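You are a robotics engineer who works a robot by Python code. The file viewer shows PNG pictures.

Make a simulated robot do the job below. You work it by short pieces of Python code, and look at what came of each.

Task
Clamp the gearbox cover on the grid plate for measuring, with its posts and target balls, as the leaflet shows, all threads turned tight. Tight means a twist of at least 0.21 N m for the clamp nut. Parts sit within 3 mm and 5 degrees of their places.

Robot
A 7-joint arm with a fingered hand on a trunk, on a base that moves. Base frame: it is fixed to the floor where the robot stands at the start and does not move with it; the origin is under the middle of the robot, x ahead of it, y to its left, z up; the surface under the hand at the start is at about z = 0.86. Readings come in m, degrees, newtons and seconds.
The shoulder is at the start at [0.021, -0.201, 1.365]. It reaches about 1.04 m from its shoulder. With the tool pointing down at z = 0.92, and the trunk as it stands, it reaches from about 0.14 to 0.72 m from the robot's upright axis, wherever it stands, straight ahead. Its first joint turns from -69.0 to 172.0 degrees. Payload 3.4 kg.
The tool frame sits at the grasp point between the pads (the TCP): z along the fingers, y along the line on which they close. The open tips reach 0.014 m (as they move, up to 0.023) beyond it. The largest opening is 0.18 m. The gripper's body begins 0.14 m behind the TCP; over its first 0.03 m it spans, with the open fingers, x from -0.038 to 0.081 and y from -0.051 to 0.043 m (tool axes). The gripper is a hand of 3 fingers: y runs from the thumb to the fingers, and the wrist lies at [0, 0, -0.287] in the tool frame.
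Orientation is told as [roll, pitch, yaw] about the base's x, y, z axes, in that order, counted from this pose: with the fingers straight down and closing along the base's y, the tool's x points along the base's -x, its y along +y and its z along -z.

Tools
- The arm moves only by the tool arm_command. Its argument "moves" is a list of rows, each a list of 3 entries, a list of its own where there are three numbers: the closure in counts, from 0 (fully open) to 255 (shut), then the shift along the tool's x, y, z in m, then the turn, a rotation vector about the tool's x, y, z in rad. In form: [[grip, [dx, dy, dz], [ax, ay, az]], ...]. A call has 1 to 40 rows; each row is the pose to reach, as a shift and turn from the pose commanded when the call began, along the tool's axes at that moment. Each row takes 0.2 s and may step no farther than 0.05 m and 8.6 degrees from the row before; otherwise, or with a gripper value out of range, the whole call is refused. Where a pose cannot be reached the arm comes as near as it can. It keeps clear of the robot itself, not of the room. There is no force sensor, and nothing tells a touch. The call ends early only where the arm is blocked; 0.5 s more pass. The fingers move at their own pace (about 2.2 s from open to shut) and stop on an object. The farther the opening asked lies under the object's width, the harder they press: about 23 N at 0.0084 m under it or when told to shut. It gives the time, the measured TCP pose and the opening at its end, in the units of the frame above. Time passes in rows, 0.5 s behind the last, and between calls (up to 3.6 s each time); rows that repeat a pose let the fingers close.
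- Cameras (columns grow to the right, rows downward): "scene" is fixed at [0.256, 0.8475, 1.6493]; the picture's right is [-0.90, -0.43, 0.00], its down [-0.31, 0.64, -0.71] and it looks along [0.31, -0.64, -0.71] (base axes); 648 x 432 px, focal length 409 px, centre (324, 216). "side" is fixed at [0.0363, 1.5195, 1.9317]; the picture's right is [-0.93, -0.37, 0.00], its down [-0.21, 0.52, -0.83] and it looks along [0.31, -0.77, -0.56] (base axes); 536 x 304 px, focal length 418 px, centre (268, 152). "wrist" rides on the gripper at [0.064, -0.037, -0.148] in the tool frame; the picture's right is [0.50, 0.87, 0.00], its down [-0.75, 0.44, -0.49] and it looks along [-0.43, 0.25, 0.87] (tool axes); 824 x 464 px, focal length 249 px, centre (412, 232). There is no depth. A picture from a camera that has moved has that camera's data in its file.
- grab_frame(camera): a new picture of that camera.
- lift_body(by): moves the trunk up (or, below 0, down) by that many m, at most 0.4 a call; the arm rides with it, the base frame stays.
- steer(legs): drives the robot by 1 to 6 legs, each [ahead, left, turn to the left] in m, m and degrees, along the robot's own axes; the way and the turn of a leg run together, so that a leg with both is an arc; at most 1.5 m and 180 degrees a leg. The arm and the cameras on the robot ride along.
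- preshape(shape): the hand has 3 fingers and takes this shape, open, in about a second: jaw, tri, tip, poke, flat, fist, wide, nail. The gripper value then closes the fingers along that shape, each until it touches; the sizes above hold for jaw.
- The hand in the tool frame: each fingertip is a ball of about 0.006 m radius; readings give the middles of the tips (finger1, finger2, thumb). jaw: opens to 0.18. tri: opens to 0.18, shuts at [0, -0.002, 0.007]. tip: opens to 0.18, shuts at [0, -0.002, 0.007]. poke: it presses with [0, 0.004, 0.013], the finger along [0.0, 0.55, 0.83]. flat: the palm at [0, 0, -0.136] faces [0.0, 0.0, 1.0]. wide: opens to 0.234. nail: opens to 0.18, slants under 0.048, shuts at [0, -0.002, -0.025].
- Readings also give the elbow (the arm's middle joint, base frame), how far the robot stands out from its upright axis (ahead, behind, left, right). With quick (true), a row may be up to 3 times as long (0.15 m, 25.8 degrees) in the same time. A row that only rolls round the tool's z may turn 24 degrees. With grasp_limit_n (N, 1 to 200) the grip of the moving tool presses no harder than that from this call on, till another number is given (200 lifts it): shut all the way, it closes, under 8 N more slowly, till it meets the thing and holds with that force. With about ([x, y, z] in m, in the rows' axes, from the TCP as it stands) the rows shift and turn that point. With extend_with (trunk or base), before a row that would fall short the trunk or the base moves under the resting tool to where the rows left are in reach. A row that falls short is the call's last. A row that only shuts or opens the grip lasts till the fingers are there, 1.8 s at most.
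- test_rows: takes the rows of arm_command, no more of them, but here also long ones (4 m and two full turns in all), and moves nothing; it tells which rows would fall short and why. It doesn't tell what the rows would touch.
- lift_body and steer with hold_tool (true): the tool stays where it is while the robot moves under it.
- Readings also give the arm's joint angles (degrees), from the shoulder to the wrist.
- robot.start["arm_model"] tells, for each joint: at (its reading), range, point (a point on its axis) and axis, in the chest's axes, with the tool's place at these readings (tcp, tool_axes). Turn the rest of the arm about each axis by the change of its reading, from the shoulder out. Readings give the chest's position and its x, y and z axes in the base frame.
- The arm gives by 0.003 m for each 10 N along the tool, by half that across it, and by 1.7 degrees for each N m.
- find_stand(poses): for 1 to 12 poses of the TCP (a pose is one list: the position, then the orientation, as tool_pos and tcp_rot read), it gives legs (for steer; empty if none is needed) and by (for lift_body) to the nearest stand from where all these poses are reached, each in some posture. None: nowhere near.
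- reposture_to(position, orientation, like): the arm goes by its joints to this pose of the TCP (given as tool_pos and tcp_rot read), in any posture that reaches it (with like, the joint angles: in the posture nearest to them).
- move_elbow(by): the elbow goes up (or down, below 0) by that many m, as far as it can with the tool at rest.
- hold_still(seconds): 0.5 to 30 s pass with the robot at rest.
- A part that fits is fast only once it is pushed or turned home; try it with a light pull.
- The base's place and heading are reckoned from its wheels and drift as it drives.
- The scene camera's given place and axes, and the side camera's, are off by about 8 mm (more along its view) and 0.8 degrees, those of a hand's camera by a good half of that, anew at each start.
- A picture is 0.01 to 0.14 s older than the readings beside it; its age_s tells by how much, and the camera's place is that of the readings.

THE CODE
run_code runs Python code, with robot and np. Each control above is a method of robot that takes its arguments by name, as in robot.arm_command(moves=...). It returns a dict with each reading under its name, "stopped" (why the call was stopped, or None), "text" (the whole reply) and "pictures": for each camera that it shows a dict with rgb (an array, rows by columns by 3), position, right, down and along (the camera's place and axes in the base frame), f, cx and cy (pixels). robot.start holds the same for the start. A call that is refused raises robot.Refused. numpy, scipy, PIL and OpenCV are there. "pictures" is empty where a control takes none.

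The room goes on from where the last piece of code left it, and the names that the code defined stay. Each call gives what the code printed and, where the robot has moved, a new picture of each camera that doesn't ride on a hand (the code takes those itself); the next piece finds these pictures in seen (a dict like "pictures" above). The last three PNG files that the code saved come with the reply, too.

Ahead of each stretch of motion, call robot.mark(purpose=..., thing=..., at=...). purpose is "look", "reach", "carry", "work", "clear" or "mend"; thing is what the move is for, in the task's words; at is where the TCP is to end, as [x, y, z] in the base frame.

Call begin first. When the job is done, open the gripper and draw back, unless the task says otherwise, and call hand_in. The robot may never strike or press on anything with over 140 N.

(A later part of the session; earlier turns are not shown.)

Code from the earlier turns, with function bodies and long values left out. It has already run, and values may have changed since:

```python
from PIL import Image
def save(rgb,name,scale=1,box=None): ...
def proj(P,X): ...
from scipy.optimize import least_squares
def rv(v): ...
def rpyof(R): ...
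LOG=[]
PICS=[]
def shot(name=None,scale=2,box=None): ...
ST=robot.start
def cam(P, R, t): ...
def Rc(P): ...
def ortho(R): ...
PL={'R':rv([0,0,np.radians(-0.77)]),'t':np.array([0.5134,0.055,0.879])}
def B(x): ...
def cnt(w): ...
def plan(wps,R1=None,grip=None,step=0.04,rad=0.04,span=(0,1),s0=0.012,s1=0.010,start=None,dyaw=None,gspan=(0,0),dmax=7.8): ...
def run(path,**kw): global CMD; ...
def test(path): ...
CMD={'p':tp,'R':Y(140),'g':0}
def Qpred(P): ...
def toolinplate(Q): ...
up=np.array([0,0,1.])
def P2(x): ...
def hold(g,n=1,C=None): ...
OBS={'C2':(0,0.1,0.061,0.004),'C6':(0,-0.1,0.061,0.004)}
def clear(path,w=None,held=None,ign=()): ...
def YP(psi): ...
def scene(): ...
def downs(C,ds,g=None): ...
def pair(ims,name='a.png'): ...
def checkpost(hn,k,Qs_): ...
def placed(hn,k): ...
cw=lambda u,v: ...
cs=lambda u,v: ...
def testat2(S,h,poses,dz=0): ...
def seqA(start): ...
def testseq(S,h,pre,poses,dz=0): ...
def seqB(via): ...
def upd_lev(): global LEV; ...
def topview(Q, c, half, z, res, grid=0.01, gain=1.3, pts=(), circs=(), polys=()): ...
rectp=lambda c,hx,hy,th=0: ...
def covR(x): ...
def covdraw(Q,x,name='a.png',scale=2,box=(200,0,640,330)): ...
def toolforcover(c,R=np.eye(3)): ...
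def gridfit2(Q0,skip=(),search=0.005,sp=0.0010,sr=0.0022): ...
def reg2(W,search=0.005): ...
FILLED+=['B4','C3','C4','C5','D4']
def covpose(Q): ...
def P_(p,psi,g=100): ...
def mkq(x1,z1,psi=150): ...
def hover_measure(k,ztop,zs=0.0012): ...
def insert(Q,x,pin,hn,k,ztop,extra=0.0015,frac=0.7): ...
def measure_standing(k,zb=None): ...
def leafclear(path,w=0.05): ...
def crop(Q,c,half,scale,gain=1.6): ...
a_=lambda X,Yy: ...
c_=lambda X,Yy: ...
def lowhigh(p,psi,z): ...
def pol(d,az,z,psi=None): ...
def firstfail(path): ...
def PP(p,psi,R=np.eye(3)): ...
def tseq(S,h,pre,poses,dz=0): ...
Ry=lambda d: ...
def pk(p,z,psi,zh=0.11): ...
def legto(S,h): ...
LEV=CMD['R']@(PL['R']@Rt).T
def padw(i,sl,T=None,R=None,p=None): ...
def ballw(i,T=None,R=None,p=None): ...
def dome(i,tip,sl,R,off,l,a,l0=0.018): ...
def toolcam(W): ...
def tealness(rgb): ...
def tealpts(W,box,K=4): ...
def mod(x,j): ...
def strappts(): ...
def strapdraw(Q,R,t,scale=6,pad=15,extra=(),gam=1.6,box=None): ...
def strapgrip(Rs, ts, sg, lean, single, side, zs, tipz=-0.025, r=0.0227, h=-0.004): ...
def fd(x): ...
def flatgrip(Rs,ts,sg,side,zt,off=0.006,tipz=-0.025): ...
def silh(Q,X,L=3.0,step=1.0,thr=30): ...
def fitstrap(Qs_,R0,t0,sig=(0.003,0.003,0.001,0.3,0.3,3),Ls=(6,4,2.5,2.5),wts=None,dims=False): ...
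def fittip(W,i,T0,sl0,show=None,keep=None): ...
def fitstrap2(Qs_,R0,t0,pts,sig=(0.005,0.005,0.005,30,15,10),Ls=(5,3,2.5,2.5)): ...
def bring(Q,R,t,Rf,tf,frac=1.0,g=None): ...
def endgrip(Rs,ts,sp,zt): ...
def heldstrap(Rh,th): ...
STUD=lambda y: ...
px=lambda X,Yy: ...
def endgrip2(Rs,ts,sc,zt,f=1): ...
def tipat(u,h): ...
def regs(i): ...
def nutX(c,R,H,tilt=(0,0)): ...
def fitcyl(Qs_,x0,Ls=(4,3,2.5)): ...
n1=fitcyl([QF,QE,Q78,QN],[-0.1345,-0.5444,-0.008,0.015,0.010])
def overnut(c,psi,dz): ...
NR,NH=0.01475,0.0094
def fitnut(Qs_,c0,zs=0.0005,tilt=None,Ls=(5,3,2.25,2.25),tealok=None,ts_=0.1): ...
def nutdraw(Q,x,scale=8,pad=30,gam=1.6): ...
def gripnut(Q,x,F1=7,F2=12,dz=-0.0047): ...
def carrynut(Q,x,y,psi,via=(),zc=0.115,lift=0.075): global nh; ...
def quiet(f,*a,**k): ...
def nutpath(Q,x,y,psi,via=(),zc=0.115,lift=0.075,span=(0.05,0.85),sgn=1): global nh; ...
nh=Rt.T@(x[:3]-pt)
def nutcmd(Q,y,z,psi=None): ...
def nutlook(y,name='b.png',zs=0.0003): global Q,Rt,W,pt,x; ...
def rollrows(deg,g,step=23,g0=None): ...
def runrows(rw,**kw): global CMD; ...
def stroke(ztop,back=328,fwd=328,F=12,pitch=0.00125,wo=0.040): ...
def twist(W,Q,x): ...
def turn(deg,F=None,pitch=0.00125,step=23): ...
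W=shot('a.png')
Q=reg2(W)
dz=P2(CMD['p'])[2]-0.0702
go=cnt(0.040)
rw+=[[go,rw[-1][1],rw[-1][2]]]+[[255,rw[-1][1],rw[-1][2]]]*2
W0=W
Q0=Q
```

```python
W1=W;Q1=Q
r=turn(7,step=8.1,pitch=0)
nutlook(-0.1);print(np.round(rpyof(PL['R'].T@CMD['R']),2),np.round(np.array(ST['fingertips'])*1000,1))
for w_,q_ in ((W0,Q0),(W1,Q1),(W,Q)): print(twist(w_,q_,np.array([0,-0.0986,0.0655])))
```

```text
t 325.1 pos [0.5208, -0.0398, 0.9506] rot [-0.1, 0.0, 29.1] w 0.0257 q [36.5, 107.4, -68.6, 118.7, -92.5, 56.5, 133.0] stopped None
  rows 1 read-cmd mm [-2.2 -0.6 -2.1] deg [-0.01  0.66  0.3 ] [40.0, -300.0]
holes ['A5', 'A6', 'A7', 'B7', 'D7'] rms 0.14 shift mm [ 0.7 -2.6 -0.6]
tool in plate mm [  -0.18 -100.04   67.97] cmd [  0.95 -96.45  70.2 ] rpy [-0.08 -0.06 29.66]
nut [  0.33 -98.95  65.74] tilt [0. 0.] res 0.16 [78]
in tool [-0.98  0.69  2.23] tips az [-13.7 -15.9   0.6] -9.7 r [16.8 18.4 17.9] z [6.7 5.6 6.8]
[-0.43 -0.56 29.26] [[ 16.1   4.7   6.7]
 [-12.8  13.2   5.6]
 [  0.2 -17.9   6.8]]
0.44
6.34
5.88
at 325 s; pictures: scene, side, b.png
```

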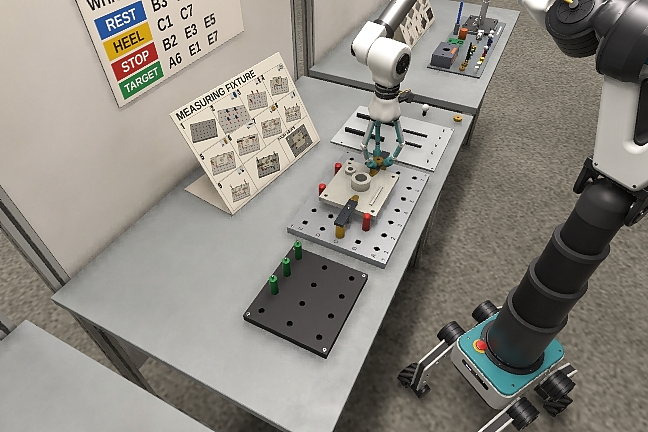

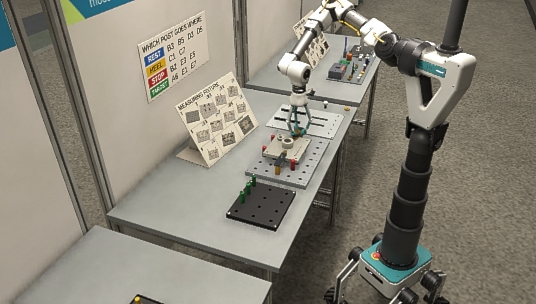

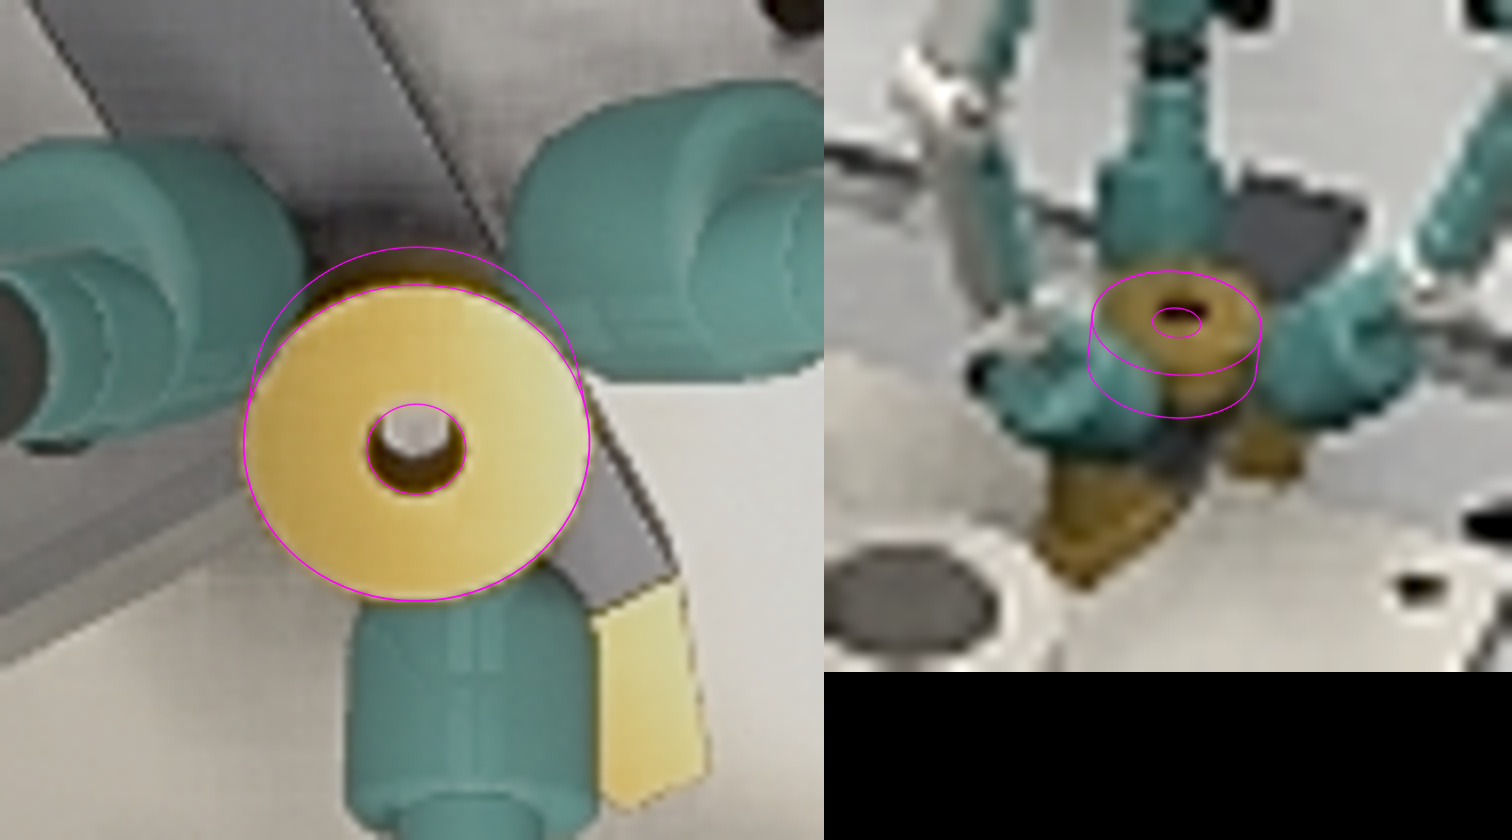

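```python
W2=W;Q2_=Q
robot.mark(purpose='clear',thing='clamp nut',at=[float(a) for a in CMD['p']+0.05*up])
r=run(hold(cnt(0.046),1))
W=shot();Q=reg2(W);print(np.round(rpyof(PL['R'].T@CMD['R']),2))
# the same holes in both pictures, for a like-for-like yaw
import copy
```

```text
t 326.2 pos [0.5222, -0.0416, 0.9518] rot [-0.1, -0.1, 28.6] w 0.0462 q [36.6, 107.6, -68.6, 118.7, -92.4, 56.4, 133.4] stopped None
  rows 1 read-cmd mm [-0.8 -2.4 -0.9] deg [ 0.04  0.57 -0.2 ]
holes ['A6', 'A7', 'B7'] rms 0.13 shift mm [ 0.3 -2.1 -0.4]
tool in plate mm [   0.43 -100.35   68.65] cmd [  0.95 -96.45  70.2 ] rpy [-0.12 -0.15 29.15]
[-0.43 -0.56 29.26]
at 326 s; pictures: scene, side
```

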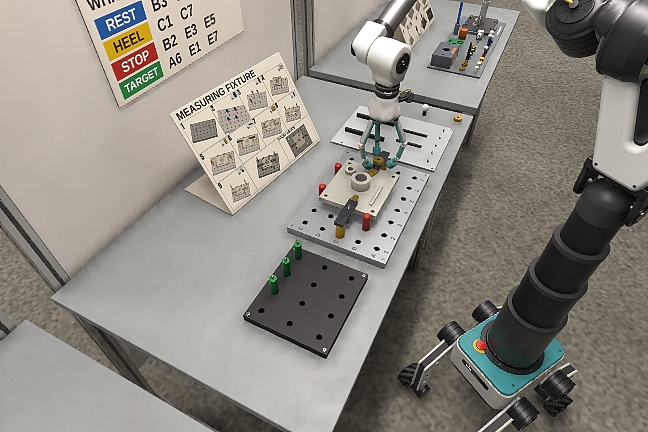

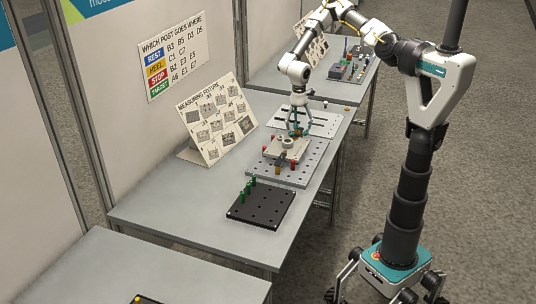

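```python
import cv2
def relrot(Wa,Qa,Wb,zpl=-0.01):
    ga,gb=[cv2.cvtColor(np.asarray(w['rgb']).astype(np.uint8),cv2.COLOR_RGB2GRAY) for w in (Wa,Wb)]
    m=np.full(ga.shape,255,np.uint8);m[140:,170:690]=0
    p=cv2.goodFeaturesToTrack(ga,400,0.02,6,mask=m)
    q,s,e=cv2.calcOpticalFlowPyrLK(ga,gb,p,None,winSize=(15,15),maxLevel=2);ok=s.ravel()==1;p=p[ok,0]+0.5;q=q[ok,0]+0.5
    R=ortho(Rc(Qa));d=np.c_[(p[:,0]-Qa['cx'])/Qa['f'],(p[:,1]-Qa['cy'])/Qa['f'],np.ones(len(p))]@R.T;t=np.array(Qa['position'])
    k=d[:,2]<-0.15;d,q=d[k],q[k];X=t+d*((zpl-t[2])/d[:,2])[:,None]
    f=lambda x:(proj(cam(Qa,rv(x[:3]*0.001)@R,t+x[3:]*0.001),X)-q).ravel()
    s=least_squares(f,np.zeros(6),loss='cauchy',f_scale=0.15)
    print(len(X),'rot deg',np.round(np.degrees(s.x[:3]*0.001),3),'t mm',np.round(s.x[3:],2),'res',np.median(np.abs(s.fun)).round(3));return np.degrees(s.x[2]*0.001)
d=relrot(W2,Q2_,W);print('twist N m',-d/1.7)
```

```text
250 rot deg [ 0.055 -0.121 -0.623] t mm [-0.43 -0.22  0.4 ] res 0.049
twist N m 0.3663320738594926
at 326 s; pictures: none, as the robot has not moved
```

```python
OBS['n6']=(0,-0.1,0.067,0.015)
print(n1)
psi=175;c=P2(CMD['p']);e=B(overnut(n1,psi,0.014)+[0.002,0.003,0.002])
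p=plan([B([c[0],c[1],0.125]),B([P2(e)[0],P2(e)[1]+0.02,0.10]),e],LEV@YP(psi),cnt(0.046),step=0.045,s0=0.008,s1=0.007,span=(0.04,0.9),rad=0.045,dyaw=999)
print(len(p));clear(p,0.048,ign=['C6','s6a','s6b']);print(test(p+downs(p[-1],[0.02])).split('\n')[0])
print(np.round([np.r_[P2(q['p'])*1000,rpyof(q['R'])[2]] for q in p]))
```

```text
[-0.1339 -0.5443 -0.0086  0.0148  0.0095]
24
clearance mm {'n6': 5, 'C7': 17, 'small': 19, 'boss': 20}
every row is in reach
[[   1.  -96.   82.   29.]
 [  -0. -100.  108.   31.]
 [ -10. -130.  123.   39.]
 [ -18. -158.  121.   47.]
 [ -26. -182.  120.   54.]
 [ -33. -205.  119.   62.]
 [ -40. -226.  117.   69.]
 [ -46. -246.  116.   77.]
 [ -52. -266.  115.   85.]
 [ -58. -285.  114.   92.]
 [ -64. -305.  113.  100.]
 [ -70. -324.  112.  107.]
 [ -77. -343.  110.  115.]
 [ -83. -362.  109.  122.]
 [ -89. -382.  108.  130.]
 [ -95. -403.  107.  138.]
 [-102. -425.  106.  145.]
 [-110. -448.  104.  153.]
 [-118. -474.  103.  160.]
 [-127. -503.   96.  168.]
 [-132. -528.   67.  175.]
 [-132. -535.   39.  175.]
 [-132. -538.   23.  175.]
 [-132. -541.   14.  175.]]
at 326 s; pictures: scene, side
```

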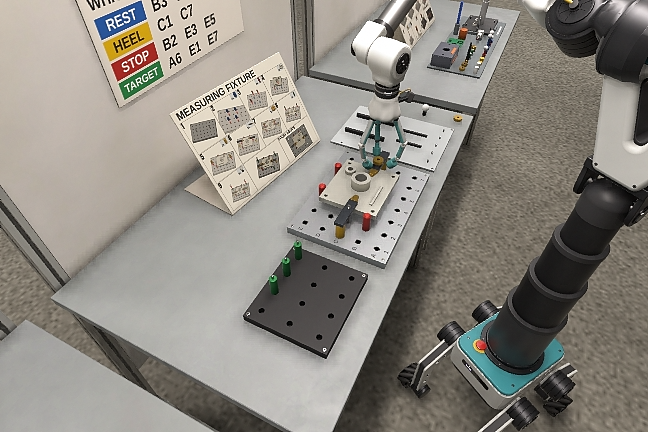

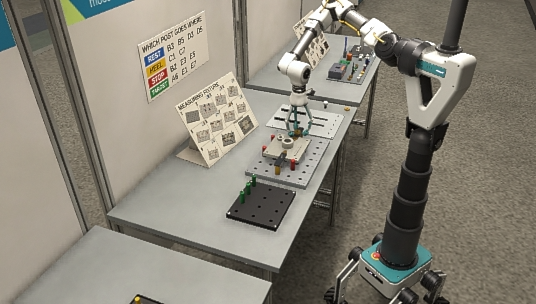

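```python
robot.mark(purpose='reach',thing='clamp nut',at=[float(a) for a in B(overnut(n1,psi,-0.0047))])
r=run(p)
W=shot('a.png');Q=Qpred(W);Rt,pt=toolinplate(Q);print(pt*1000,rpyof(Rt))
x=fitnut([Q],[n1[0],n1[1],-0.0086],zs=0.00005,Ls=(7,5,3,2.25));save(np.array(nutdraw(Q,x)),'b.png')
```

```text
t 332.3 pos [0.3826, -0.483, 0.8974] rot [-0.2, 0.1, 174.5] w 0.0462 q [52.0, 141.2, -143.1, 104.6, -32.5, 17.0, -125.6] stopped None
  rows 24 read-cmd mm [-3.4 -0.8  0.8] deg [-0.05  0.49 -0.29]
[-136.0209 -541.663    15.6537] [ -0.1886   0.0395 174.9971]
nut [-134.12 -544.05   -8.68] tilt [-0.  0.] res 0.55 [166]
at 332 s; pictures: scene, side, a.png, b.png
```

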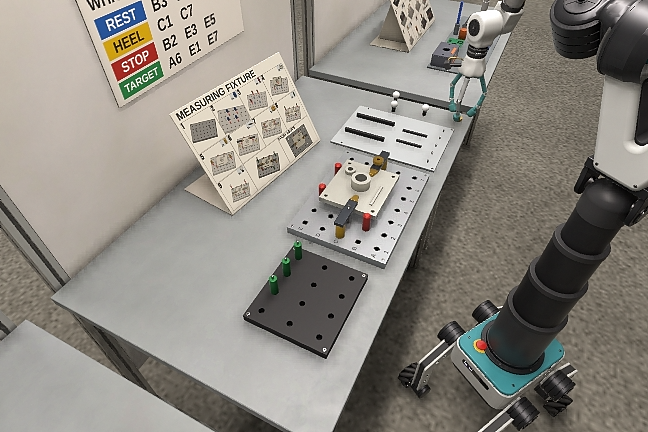

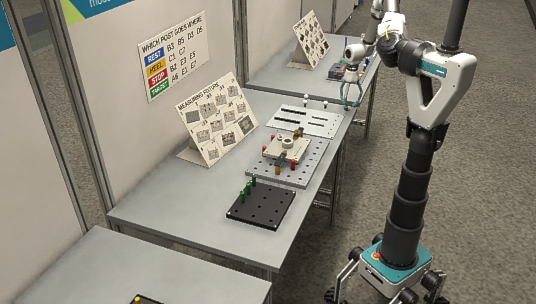

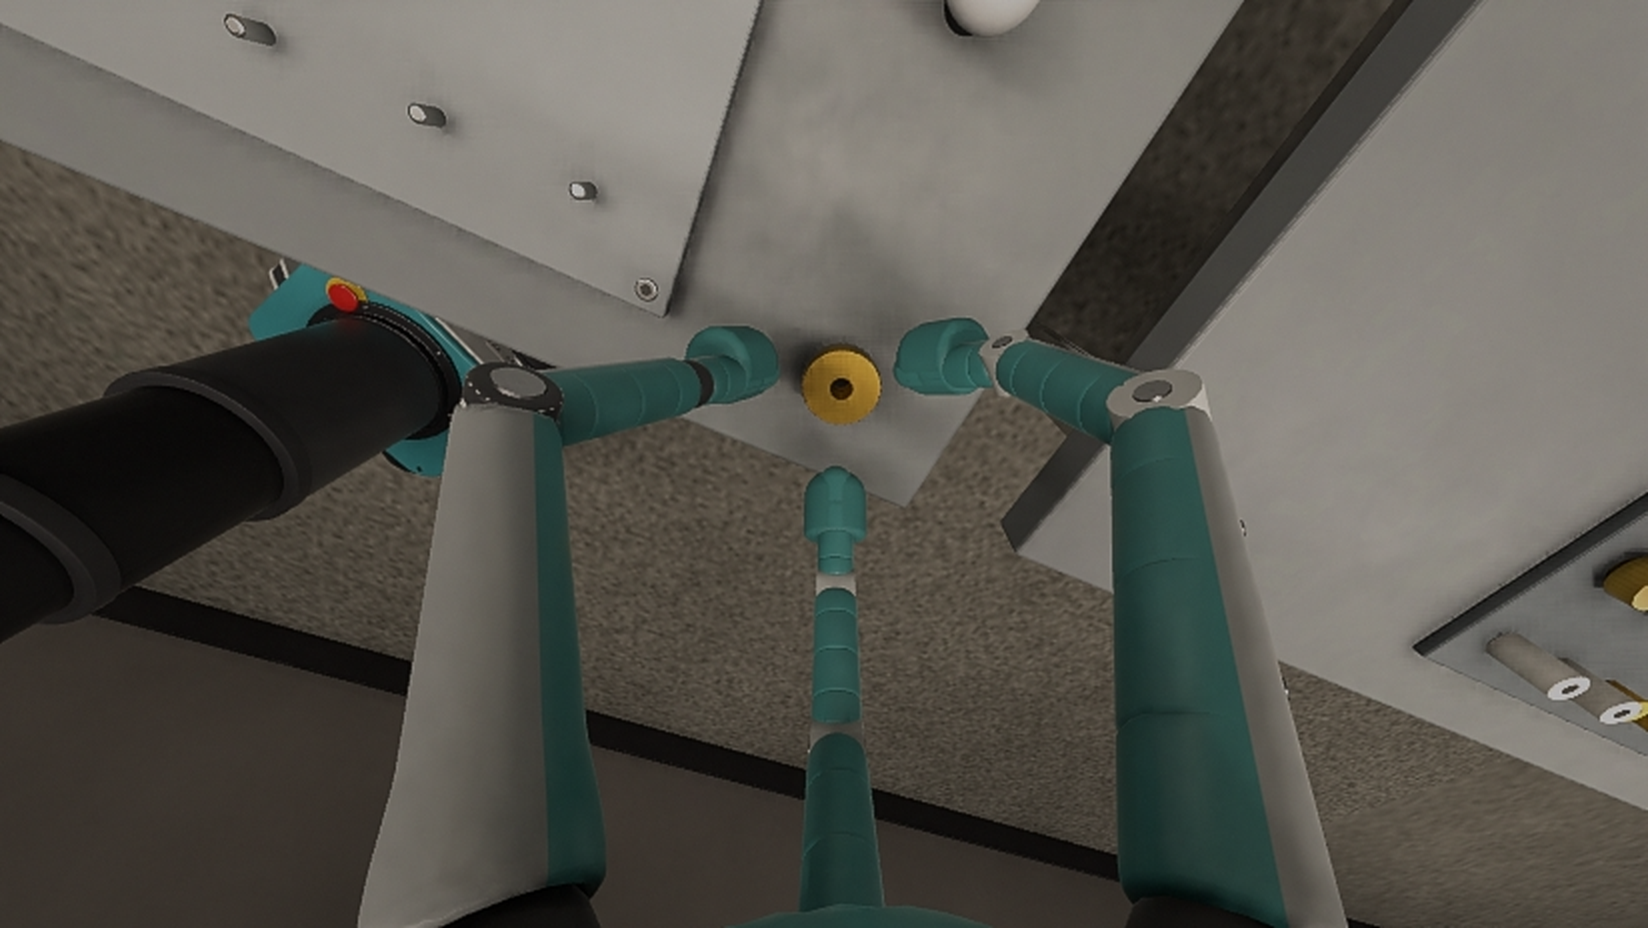

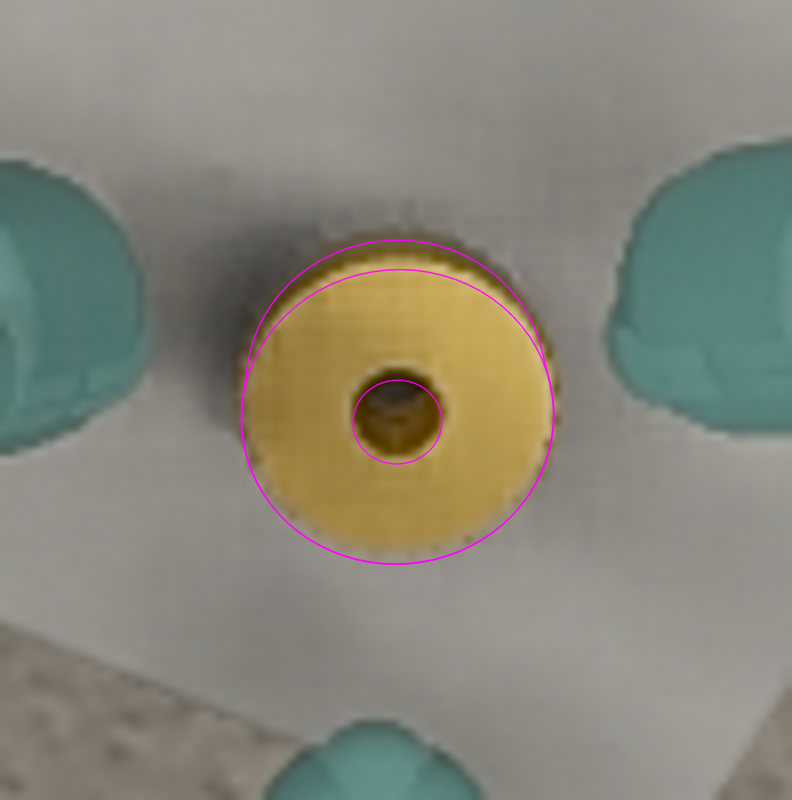

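```python
from scipy import ndimage as ndi
def topdisc(Q,c,r=0.0148):
    # outline of the bright top face along rays, on the plane z=c[2]
    c=np.array(c[:3],float);img=Q['rgb'].astype(float);ch=img[...,0]-img[...,2]
    for it in range(3):
        P=[]
        for a in np.linspace(0,2*np.pi,72,endpoint=False):
            d=np.array([np.cos(a),np.sin(a),0]);s=np.linspace(r-0.004,r+0.003,57);uv=proj(Q,c+s[:,None]*d)
            v=ndi.map_coordinates(ch,[uv[:,1]-0.5,uv[:,0]-0.5],order=1);g=-np.gradient(ndi.gaussian_filter1d(v,2));P.append(c+s[np.argmax(g)]*d)
        P=np.array(P);s=least_squares(lambda y:(np.hypot(P[:,0]*1000-y[0],P[:,1]*1000-y[1])-y[2]),[c[0]*1000,c[1]*1000,r*1000],loss='cauchy',f_scale=0.3);c[:2]=s.x[:2]/1000
    print('disc',np.round(s.x,2),np.median(np.abs(s.fun)).round(2));return np.r_[c,0,0]
x=topdisc(Q,[x[0],x[1],-0.0086]);save(np.array(nutdraw(Q,x)),'b.png');QB1=Q
print(robot.start['arm_model'] if 0 else [j['range'] for j in robot.start['arm_model']['joints']] if 'joints' in robot.start['arm_model'] else robot.start['arm_model'].keys())
```

```text
disc [-132.96 -543.56   14.72] 0.07
dict_keys(['at', 'range', 'point', 'axis', 'slides', 'tcp', 'tool_axes'])
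at 332 s; pictures: b.png
```

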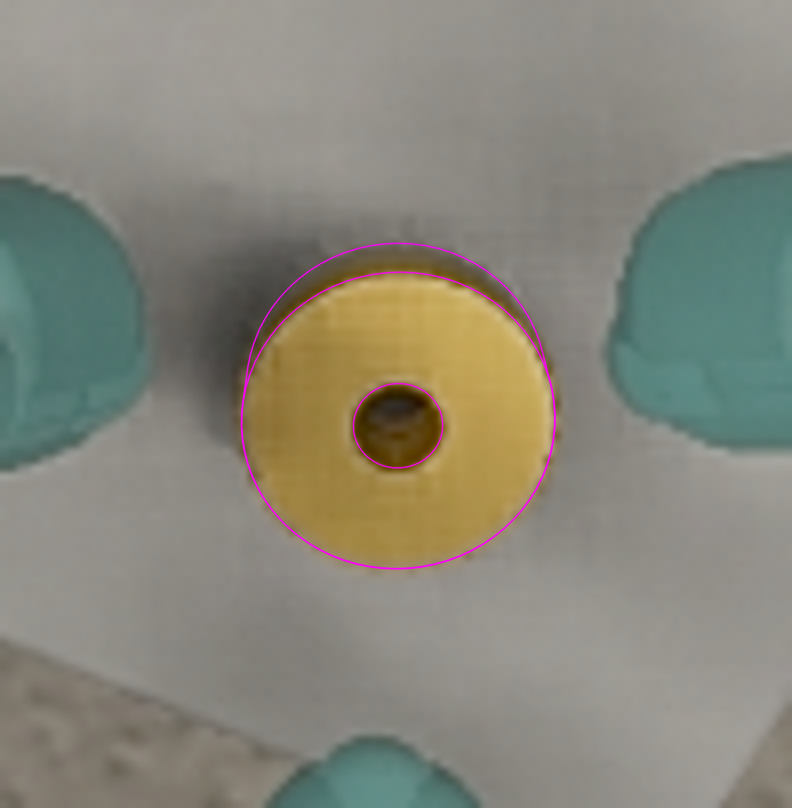

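```python
print(robot.start['arm_model']['range'])
Wc=[P for P in PICS if abs(P['tp'][2]-0.9667)<1e-4][-1];Qc=gridfit2(Qpred(Wc),FILLED)
for z in (0.0655,0.0665,0.0675): topdisc(Qc,[0,-0.1,z])
Wc=PICS[-2];Qc=gridfit2(Qpred(Wc),FILLED)
for z in (0.0655,0.0665,0.0675): topdisc(Qc,[0,-0.1,z])
# first nut: hover and held pictures
for P in PICS:
    if abs(P['tp'][1]+0.4)<0.2 and P['tp'][2]<0.93 and P['id']>PICS[-1]['id']-40: print(P['id'],P['tp'],P['tr'])
```

```text
[[-66.0, 170.0], [-23.0, 147.0], [-147.0, 147.0], [2.0, 144.0], [-164.0, 164.0], [-115.0, 115.0], [-172.0, 172.0]]
holes ['A6', 'A7', 'B7', 'D7', 'E7'] rms 0.1 shift mm [ 0.3 -1.9  0.1]
disc [ -0.24 -98.81  15.16] 0.13
disc [ -0.43 -99.17  15.08] 0.1
disc [ -0.6  -99.54  14.98] 0.13
holes ['A6', 'A7', 'B7'] rms 0.13 shift mm [ 0.3 -2.1 -0.4]
disc [  0.06 -98.67  15.01] 0.09
disc [ -0.16 -99.06  14.92] 0.12
disc [ -0.37 -99.47  14.81] 0.12
78 [ 0.4727 -0.2039  0.8967] [  0.7   0.  137.3]
79 [ 0.473  -0.2029  0.8822] [ -0.1   0.2 137.4]
80 [ 0.473  -0.2029  0.8822] [ -0.1   0.2 137.4]
81 [ 0.4738 -0.2028  0.8828] [ -0.1   0.2 137.4]
82 [ 0.4726 -0.2027  0.8816] [  0.    0.2 137.4]
83 [ 0.4729 -0.2028  0.9011] [ -0.2   0.2 137.4]
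87 [ 0.7711 -0.3837  0.8929] [ -0.2   0.  157. ]
88 [ 0.7798 -0.3755  0.8756] [ -0.3   0.  157.6]
89 [ 0.7806 -0.375   0.8739] [ -0.2  -0.1 157.5]
90 [ 0.78   -0.3756  0.8928] [ -0.2  -0.1 157.6]
117 [ 0.3826 -0.483   0.8974] [ -0.2   0.1 174.5]
at 332 s; pictures: none, as the robot has not moved
```

```python
print('first nut in tool',nh*1000)
gripnut(Q,x,dz=-0.0052)
W=shot();Q=Qpred(W);Rt,pt=toolinplate(Q);x=topdisc(Q,[x[0],x[1],-0.0086]);print(np.round(pt*1000,1),'in tool',np.round(Rt.T@(x[:3]-pt)*1000,2));save(np.array(nutdraw(Q,x)),'b.png')
```

```text
first nut in tool [ 0.5095 -0.1292  2.6239]
[  2.5  -1.1 -22.5]
t 334.8 pos [0.3857, -0.4841, 0.8748] rot [-0.2, 0.1, 174.6] w 0.0266 q [55.3, 139.0, -145.7, 102.3, -32.6, 15.8, -125.3] stopped None
  rows 7 read-cmd mm [-2.9 -0.8  0.6] deg [ 0.13  0.44 -0.19]
[[0.0156, 0.0102, 0.0066], [-0.0164, 0.0087, 0.0073], [-0.0008, -0.0185, 0.007]]
disc [-132.36 -543.32   14.69] 0.1
[-132.9 -542.4   -7.8] in tool [0.59 0.84 0.83]
at 335 s; pictures: scene, side, b.png
```

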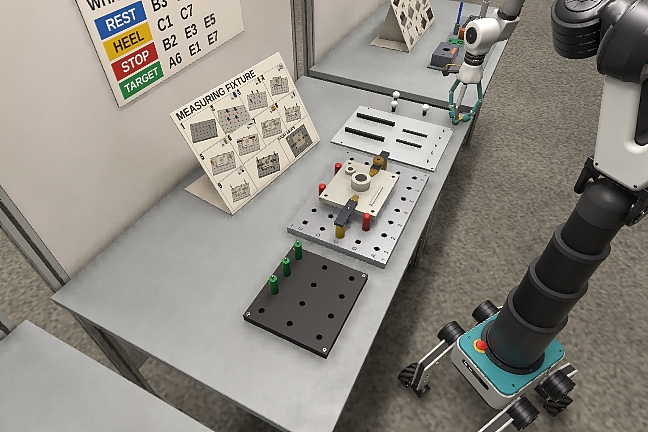

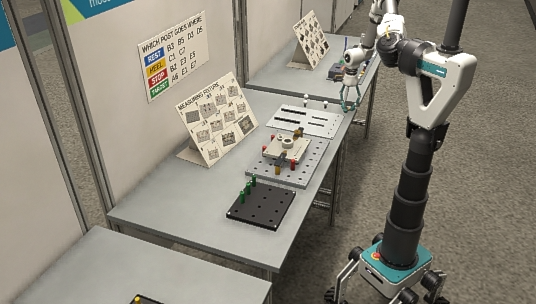

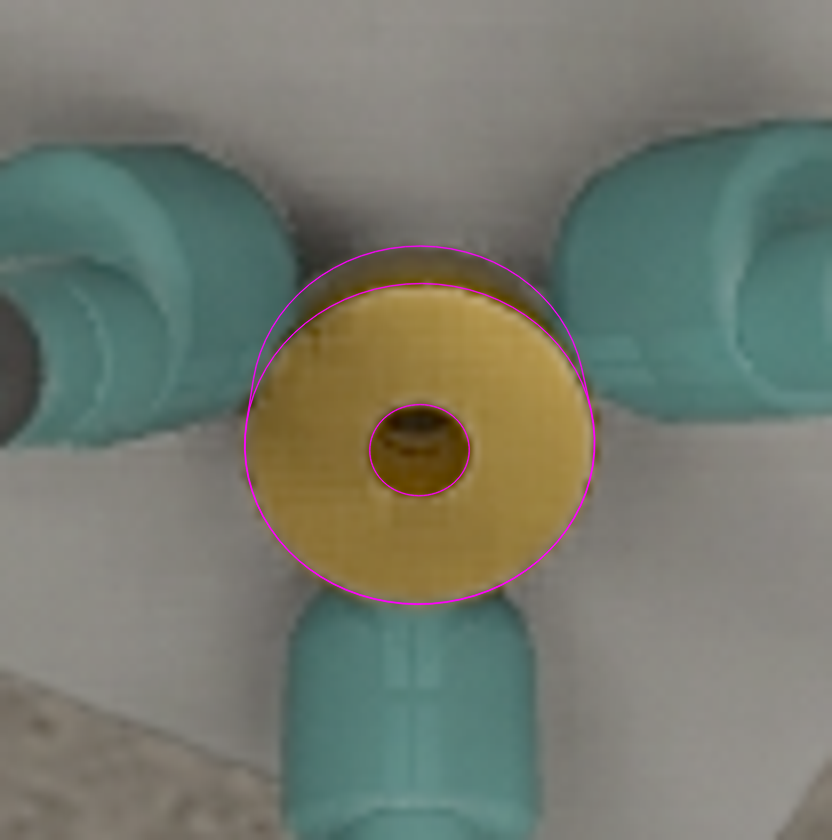

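```python
x2=x.copy();x2[:3]=pt+Rt@np.array([0.0002,0.0008,0.002])
for psi in (320,328,335,342):
    p=nutpath(Q,x2,0.1,psi,via=[(-0.10,-0.42,0.105)],zc=0.118,lift=0.05,span=(0.05,0.85),sgn=1)
    t=test(p);print(psi,len(p),t[:330].replace('\n',' | '))
clear(p,0.03,held=np.array([[0,0,0.004,0.016]]),ign=['C2'])
```

```text
320 26 every row is in reach | fingertips at the last pose, as now bent (base frame): [[0.519, 0.176, 0.962], [0.543, 0.155, 0.962], [0.513, 0.145, 0.962]]
328 27 every row is in reach | fingertips at the last pose, as now bent (base frame): [[0.517, 0.175, 0.962], [0.543, 0.157, 0.962], [0.515, 0.143, 0.962]]
335 28 every row is in reach | fingertips at the last pose, as now bent (base frame): [[0.515, 0.174, 0.962], [0.543, 0.16, 0.962], [0.517, 0.142, 0.962]]
342 29 every row is in reach | fingertips at the last pose, as now bent (base frame): [[0.513, 0.173, 0.962], [0.543, 0.162, 0.962], [0.52, 0.141, 0.962]]
clearance mm {'s2b': 16, 's2a': 16, 'boss': 23, 'n6': 29}
at 335 s; pictures: scene, side
```

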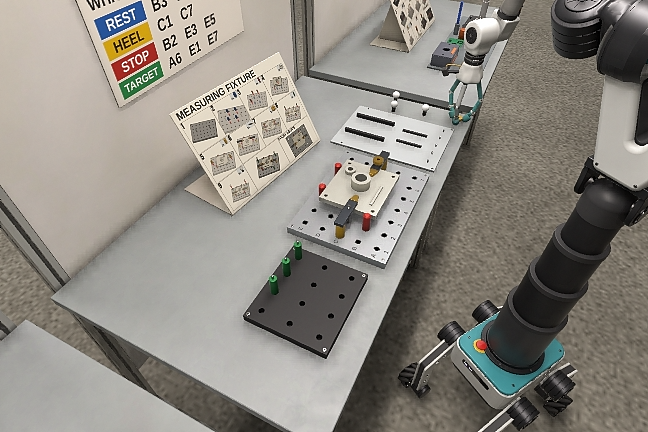

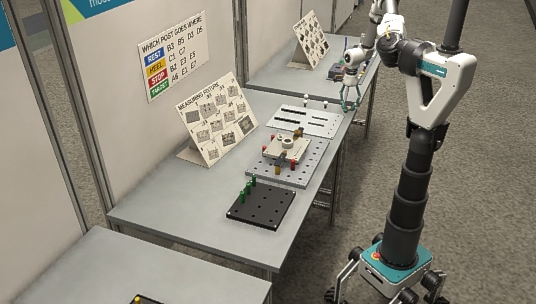

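```python
p=nutpath(Q,x2,0.1,333,via=[(-0.10,-0.42,0.105)],zc=0.118,lift=0.05,span=(0.07,0.87),sgn=1)
assert test(p).startswith('every')
robot.mark(purpose='carry',thing='clamp nut',at=[float(a) for a in B([0,0.1,0.073])])
r=run(p,grasp_limit_n=10);print(r['fingertips'],r["joints allow a turn about the tool's z of"])
W=shot('a.png');Q=reg2(W);Rt,pt=toolinplate(Q);x=topdisc(Q,pt+Rt@nh);print('in tool',np.round(Rt.T@(x[:3]-pt)*1000,2),x*1000)
pair([nutdraw(Q,x),nutdraw(scene(),x,16,16,1.2)],'b.png')
```

```text
t 341.6 pos [0.5248, 0.158, 0.9679] rot [0.1, -0.1, -27.6] w 0.0273 q [-43.1, 130.6, 3.0, 107.0, -66.8, 40.0, -161.6] stopped None
  rows 28 read-cmd mm [-0.7 -1.4 -3.1] deg [-0.2   0.48 -0.39]
[[0.0156, 0.0102, 0.0066], [-0.0158, 0.0102, 0.0074], [-0.0001, -0.0165, 0.0053]] [360.0, -10.0]
holes ['A1', 'A2', 'A3', 'A4', 'A5', 'A6', 'A7', 'B1', 'B7', 'D1', 'D7', 'E1', 'E7'] rms 0.12 shift mm [ 1.2 -3.   0.2]
tool in plate mm [ 2.46 97.83 86.18] cmd [  1.82 102.2   88.5 ] rpy [  0.25  -0.1  -27.11]
disc [ 3.55 99.96 14.72] 0.19
in tool [0.   2.37 2.01] [ 3.5479 99.9553 84.1799  0.      0.    ]
at 342 s; pictures: scene, side, a.png, b.png
```

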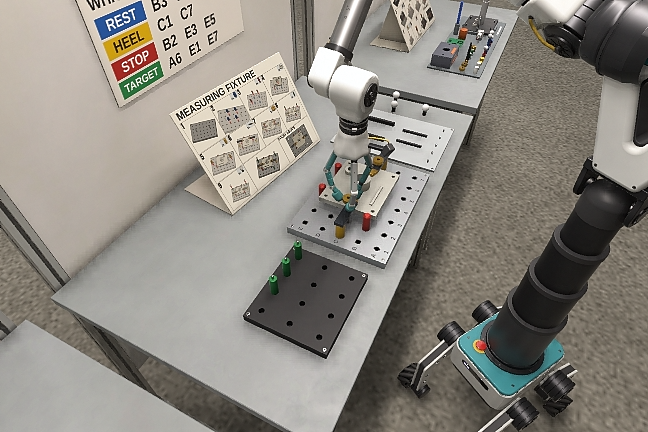

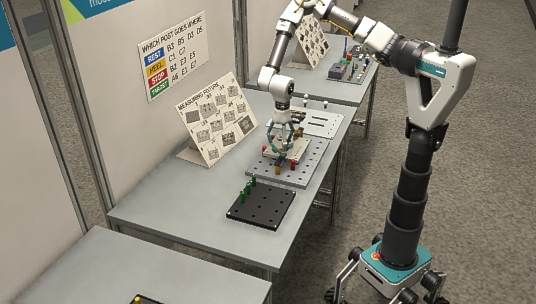

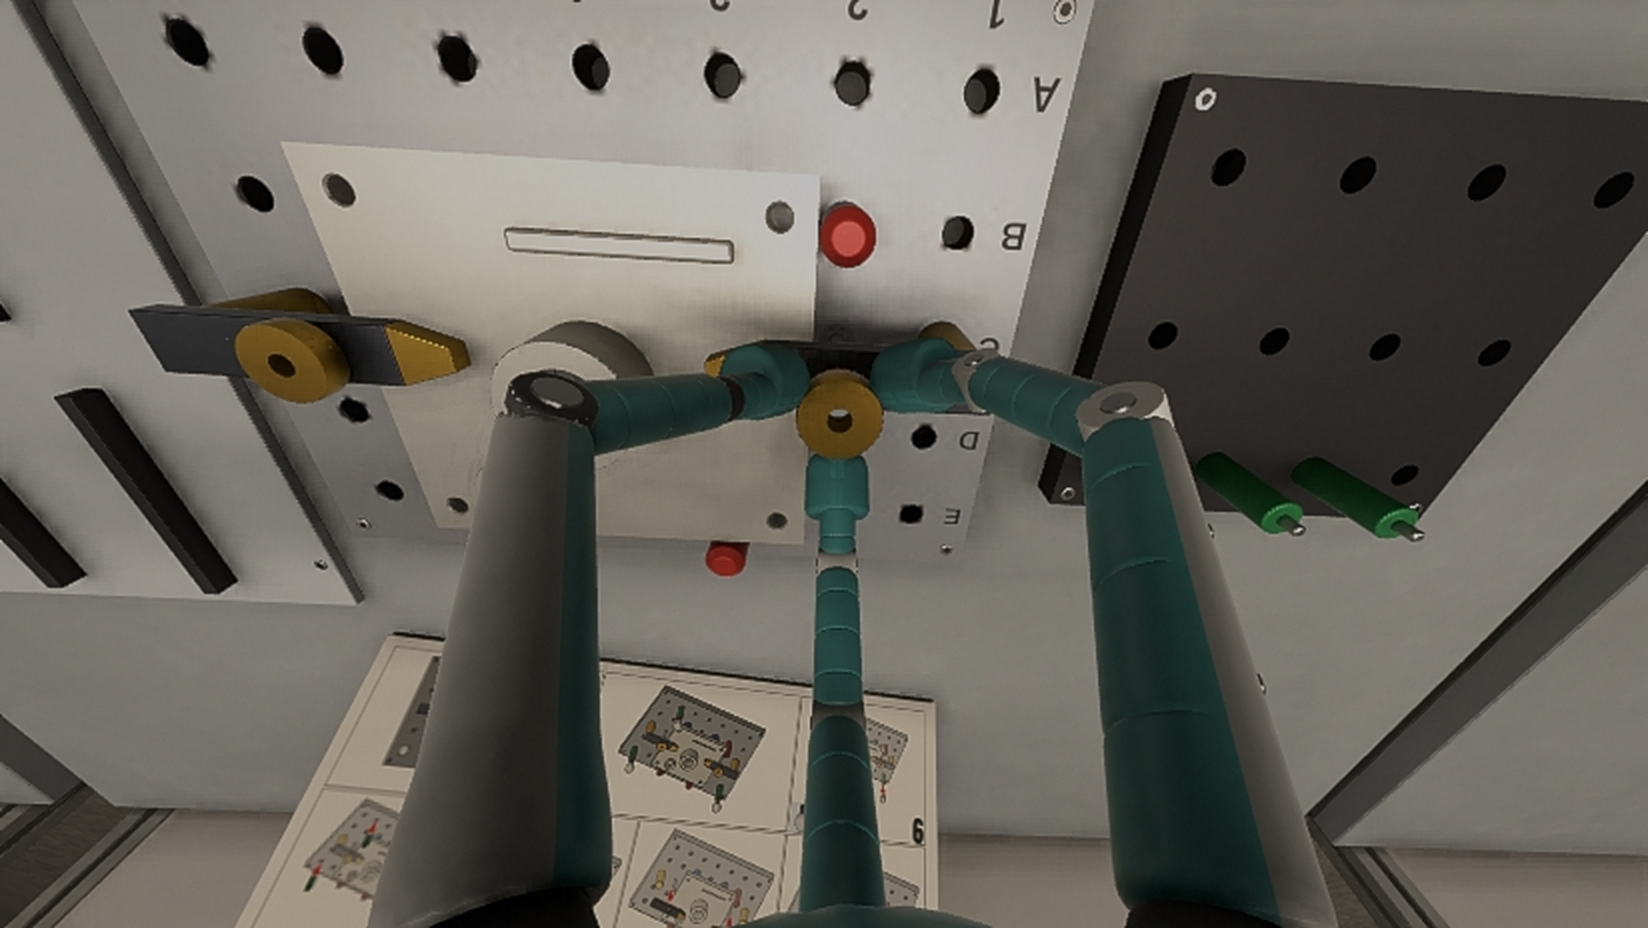

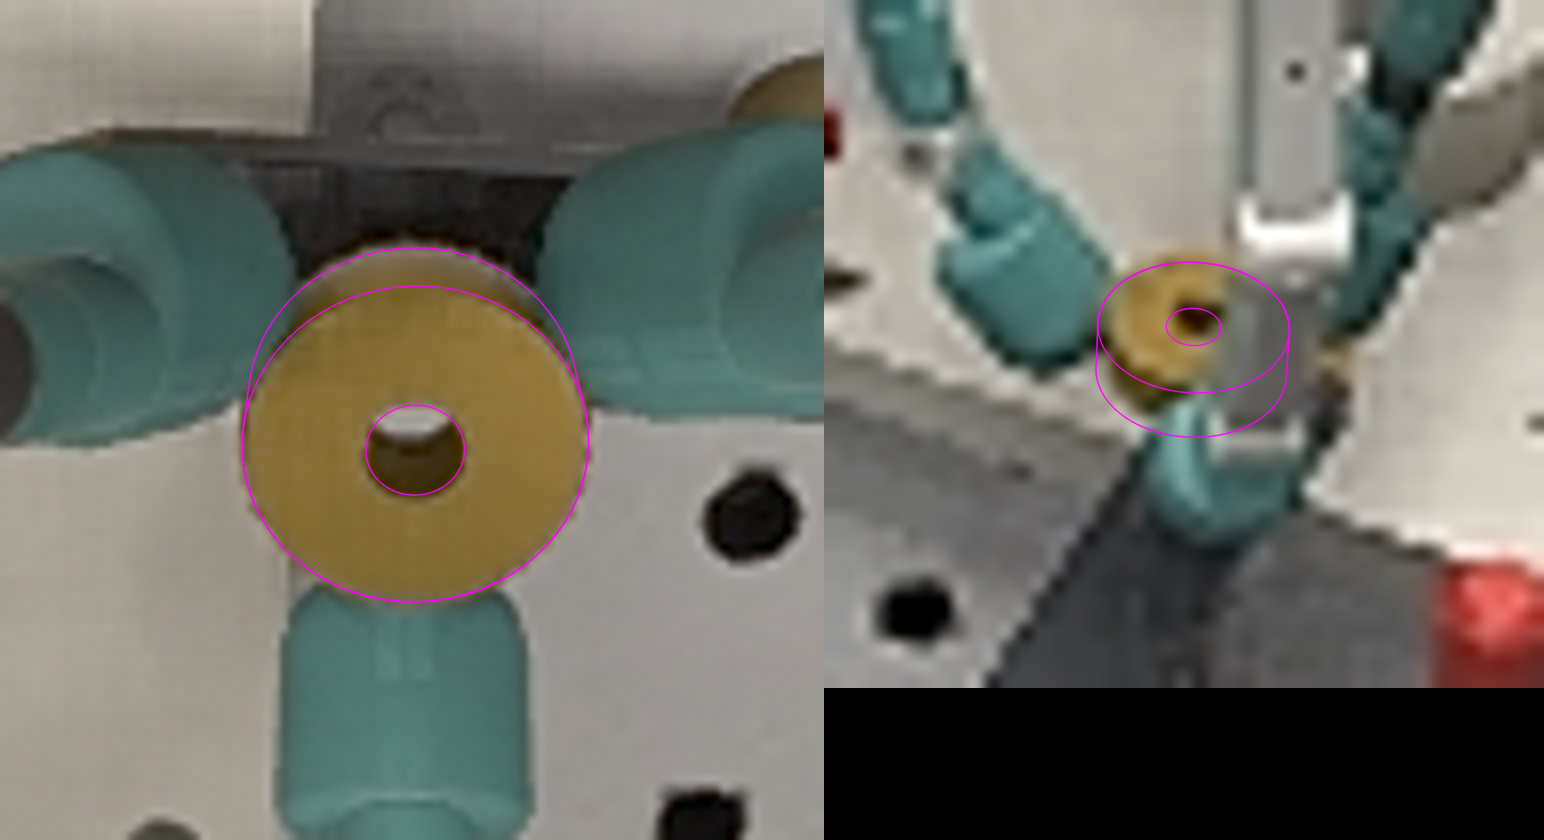

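```python
print(NR,NH)
xt=fitnut([Q],x[:3],zs=0.0003,tilt=[0,0],Ls=(3,2.25,2.25))
xt2=fitnut([Q],x[:3],zs=0.0003,Ls=(3,2.25,2.25))
ims=[]
for P in PICS:
    if P['id'] in (89,90,91,92,118,119):
        print(P['id'],P['tp'],P['tr'],np.round(np.array(P['tips'])*1000,1).tolist())
        a=np.clip(255*(P['rgb'][175:240,388:452]/255.)**(1/1.6),0,255).astype(np.uint8);ims.append(np.array(Image.fromarray(a).resize((640,650),Image.BICUBIC)))
save(np.vstack([np.hstack(ims[:3]),np.hstack(ims[3:6])]),'b.png')
```

```text
0.01475 0.0094
nut [ 2.66 99.75 85.5 ] tilt [ 0.63 -1.88] res 0.14 [97]
nut [ 2.83 99.79 85.53] tilt [ 0. -0.] res 0.16 [97]
89 [ 0.7806 -0.375   0.8739] [ -0.2  -0.1 157.5] [[15.6, 10.7, 7.2], [-31.5, 19.1, 7.2], [0.1, -18.3, 8.1]]
90 [ 0.78   -0.3756  0.8928] [ -0.2  -0.1 157.6] [[14.5, 10.2, 7.4], [-32.3, 18.6, 7.0], [0.4, -17.1, 5.5]]
91 [ 0.522  -0.0714  0.9685] [  -2.5    2.5 -120.1] [[15.4, 9.3, 7.4], [-30.5, 18.0, 7.2], [1.2, -17.4, 6.2]]
92 [ 0.521  -0.0697  0.9511] [  -1.     2.3 -120. ] [[15.3, 8.8, 6.5], [-30.6, 18.7, 6.9], [1.2, -17.4, 6.2]]
118 [ 0.3857 -0.4841  0.8748] [ -0.2   0.1 174.6] [[15.6, 10.2, 6.6], [-16.4, 8.7, 7.3], [-0.8, -18.5, 7.0]]
119 [0.5248 0.158  0.9679] [  0.1  -0.1 -27.6] [[15.6, 10.2, 6.6], [-15.8, 10.2, 7.4], [-0.1, -16.5, 5.3]]
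at 342 s; pictures: b.png
```

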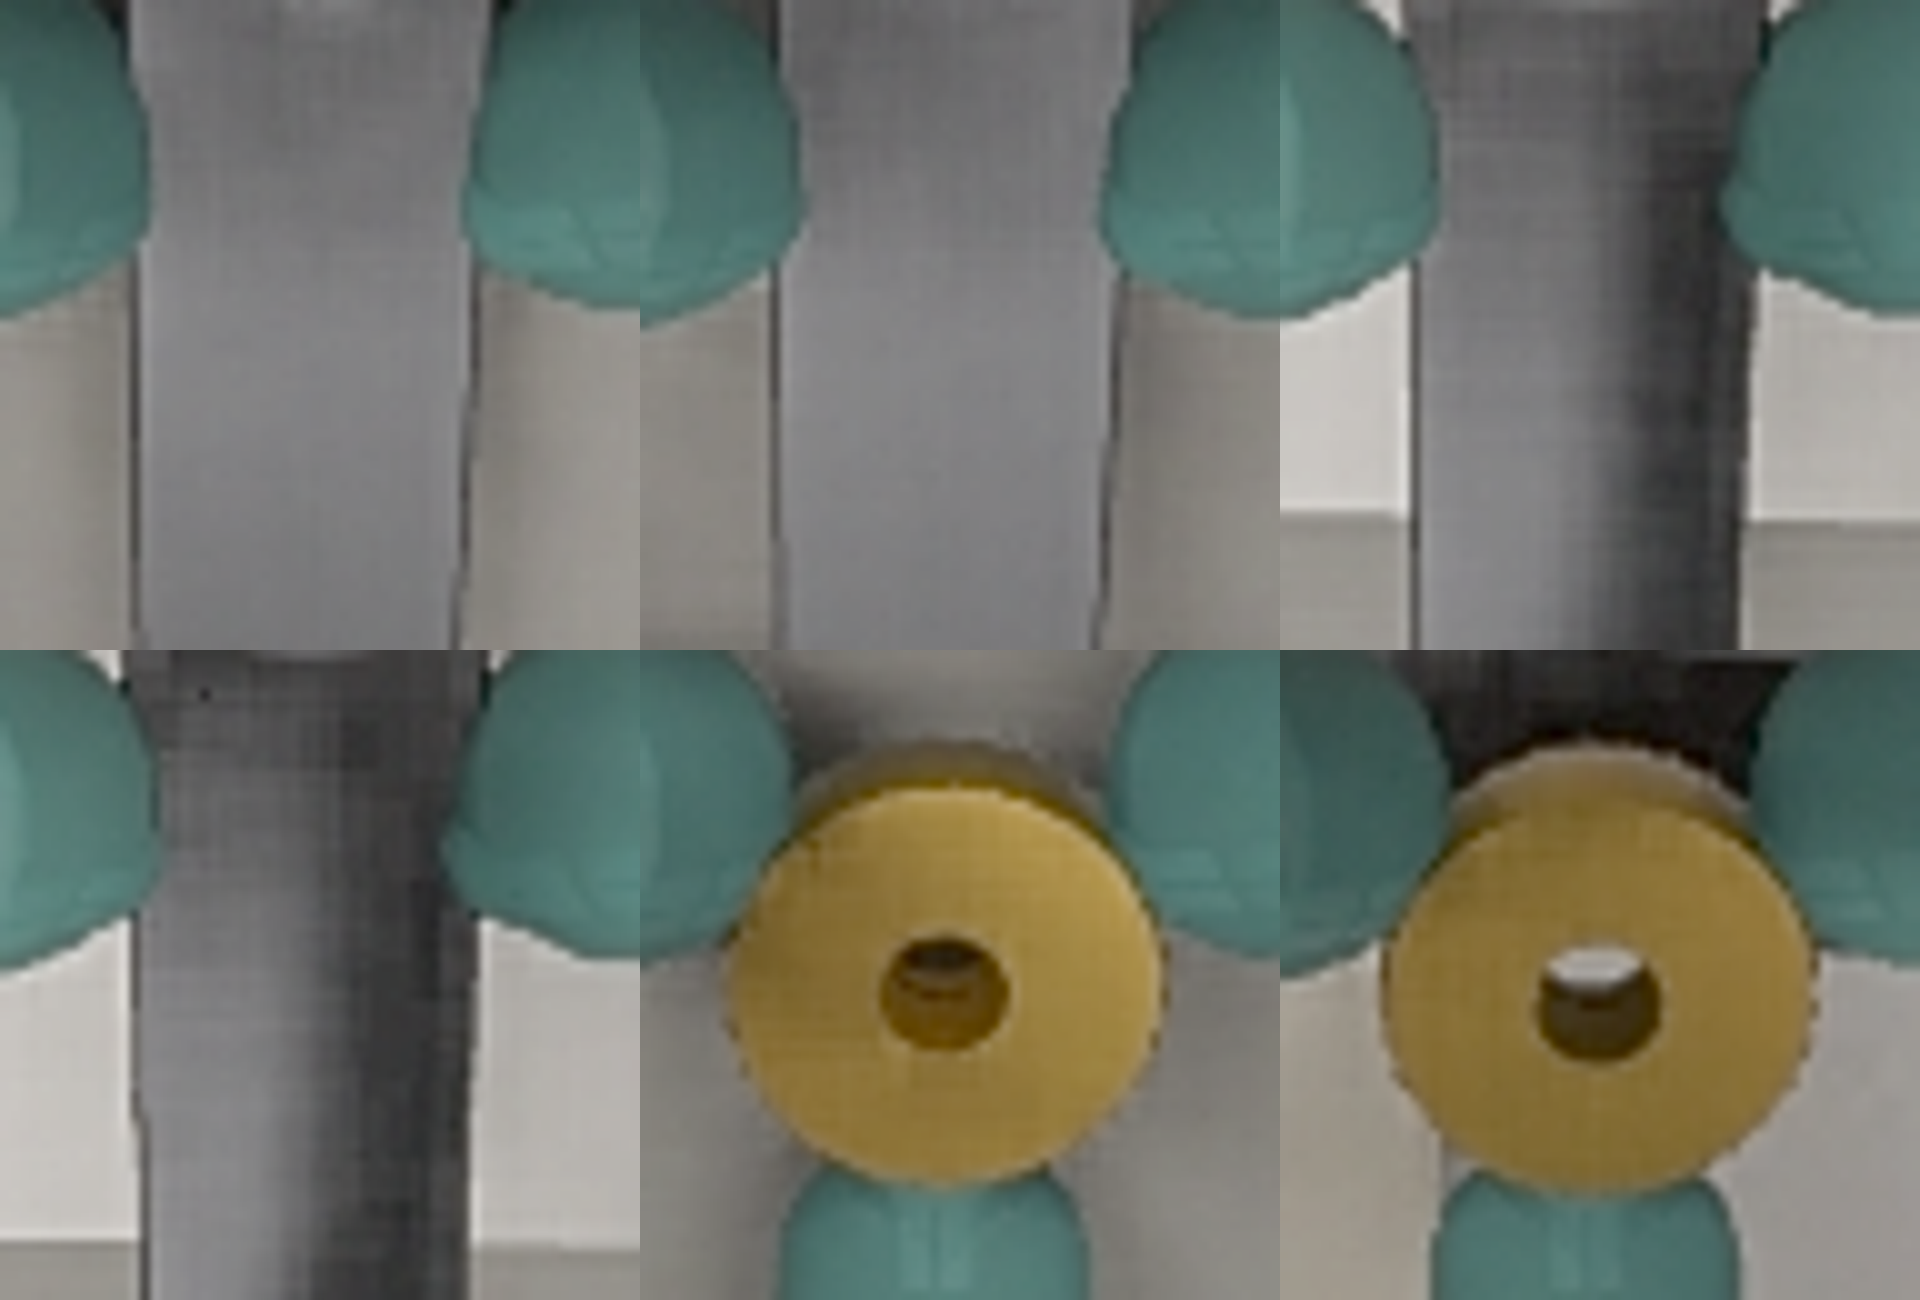

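```python
xc=np.array([0.0032,0.09985,0.0848]);nh=Rt.T@(xc-pt);print(nh*1000)
A=nutcmd(Q,0.1,0.079);print(np.round(P2(A['p'])*1000,1))
mid={'p':A['p']+0.002*up,'R':A['R'],'g':255}
p=[mid,A]+downs(A,[0.002,0.004,0.006,0.008,0.0098]);assert test(p).startswith('every')
r=run(p);print(r['fingertips'])
W=shot();Q=reg2(W);Rt,pt=toolinplate(Q);x=topdisc(Q,pt+Rt@nh);print('in tool',np.round(Rt.T@(x[:3]-pt)*1000,2),x*1000)
xt=fitnut([Q],x[:3],zs=0.0003,tilt=[0,0],Ls=(3,2.25,2.25))
pair([nutdraw(Q,x),nutdraw(scene(),x,16,16,1.2)],'b.png')
```

```text
[0.2642 2.124  1.3855]
[ -1.4 102.4  82.7]
t 343.6 pos [0.5223, 0.1581, 0.9541] rot [-0.2, 0.2, -27.7] w 0.027 q [-45.7, 130.9, 3.8, 106.3, -67.2, 38.6, -161.1] stopped None
  rows 7 read-cmd mm [ 0.  -1.5 -1.4] deg [-0.15  0.68 -0.49]
[[0.0155, 0.0111, 0.0072], [-0.0158, 0.0102, 0.0074], [-0.0001, -0.0165, 0.0053]]
holes ['A1', 'A2', 'A3', 'A4', 'A5', 'A6', 'A7', 'B1', 'B7', 'D1', 'D7', 'E1', 'E7'] rms 0.12 shift mm [ 0.7 -2.5 -0. ]
tool in plate mm [-0.49 97.89 71.97] cmd [ -1.38 102.35  72.91] rpy [  0.03   0.08 -27.09]
disc [  0.86 100.08  14.83] 0.12
in tool [-0.21  2.57  1.39] [  0.8642 100.0846  70.5813   0.       0.    ]
nut [  0.57 100.01  71.2 ] tilt [ 1.11 -0.06] res 0.16 [110]
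at 344 s; pictures: scene, side, b.png
```

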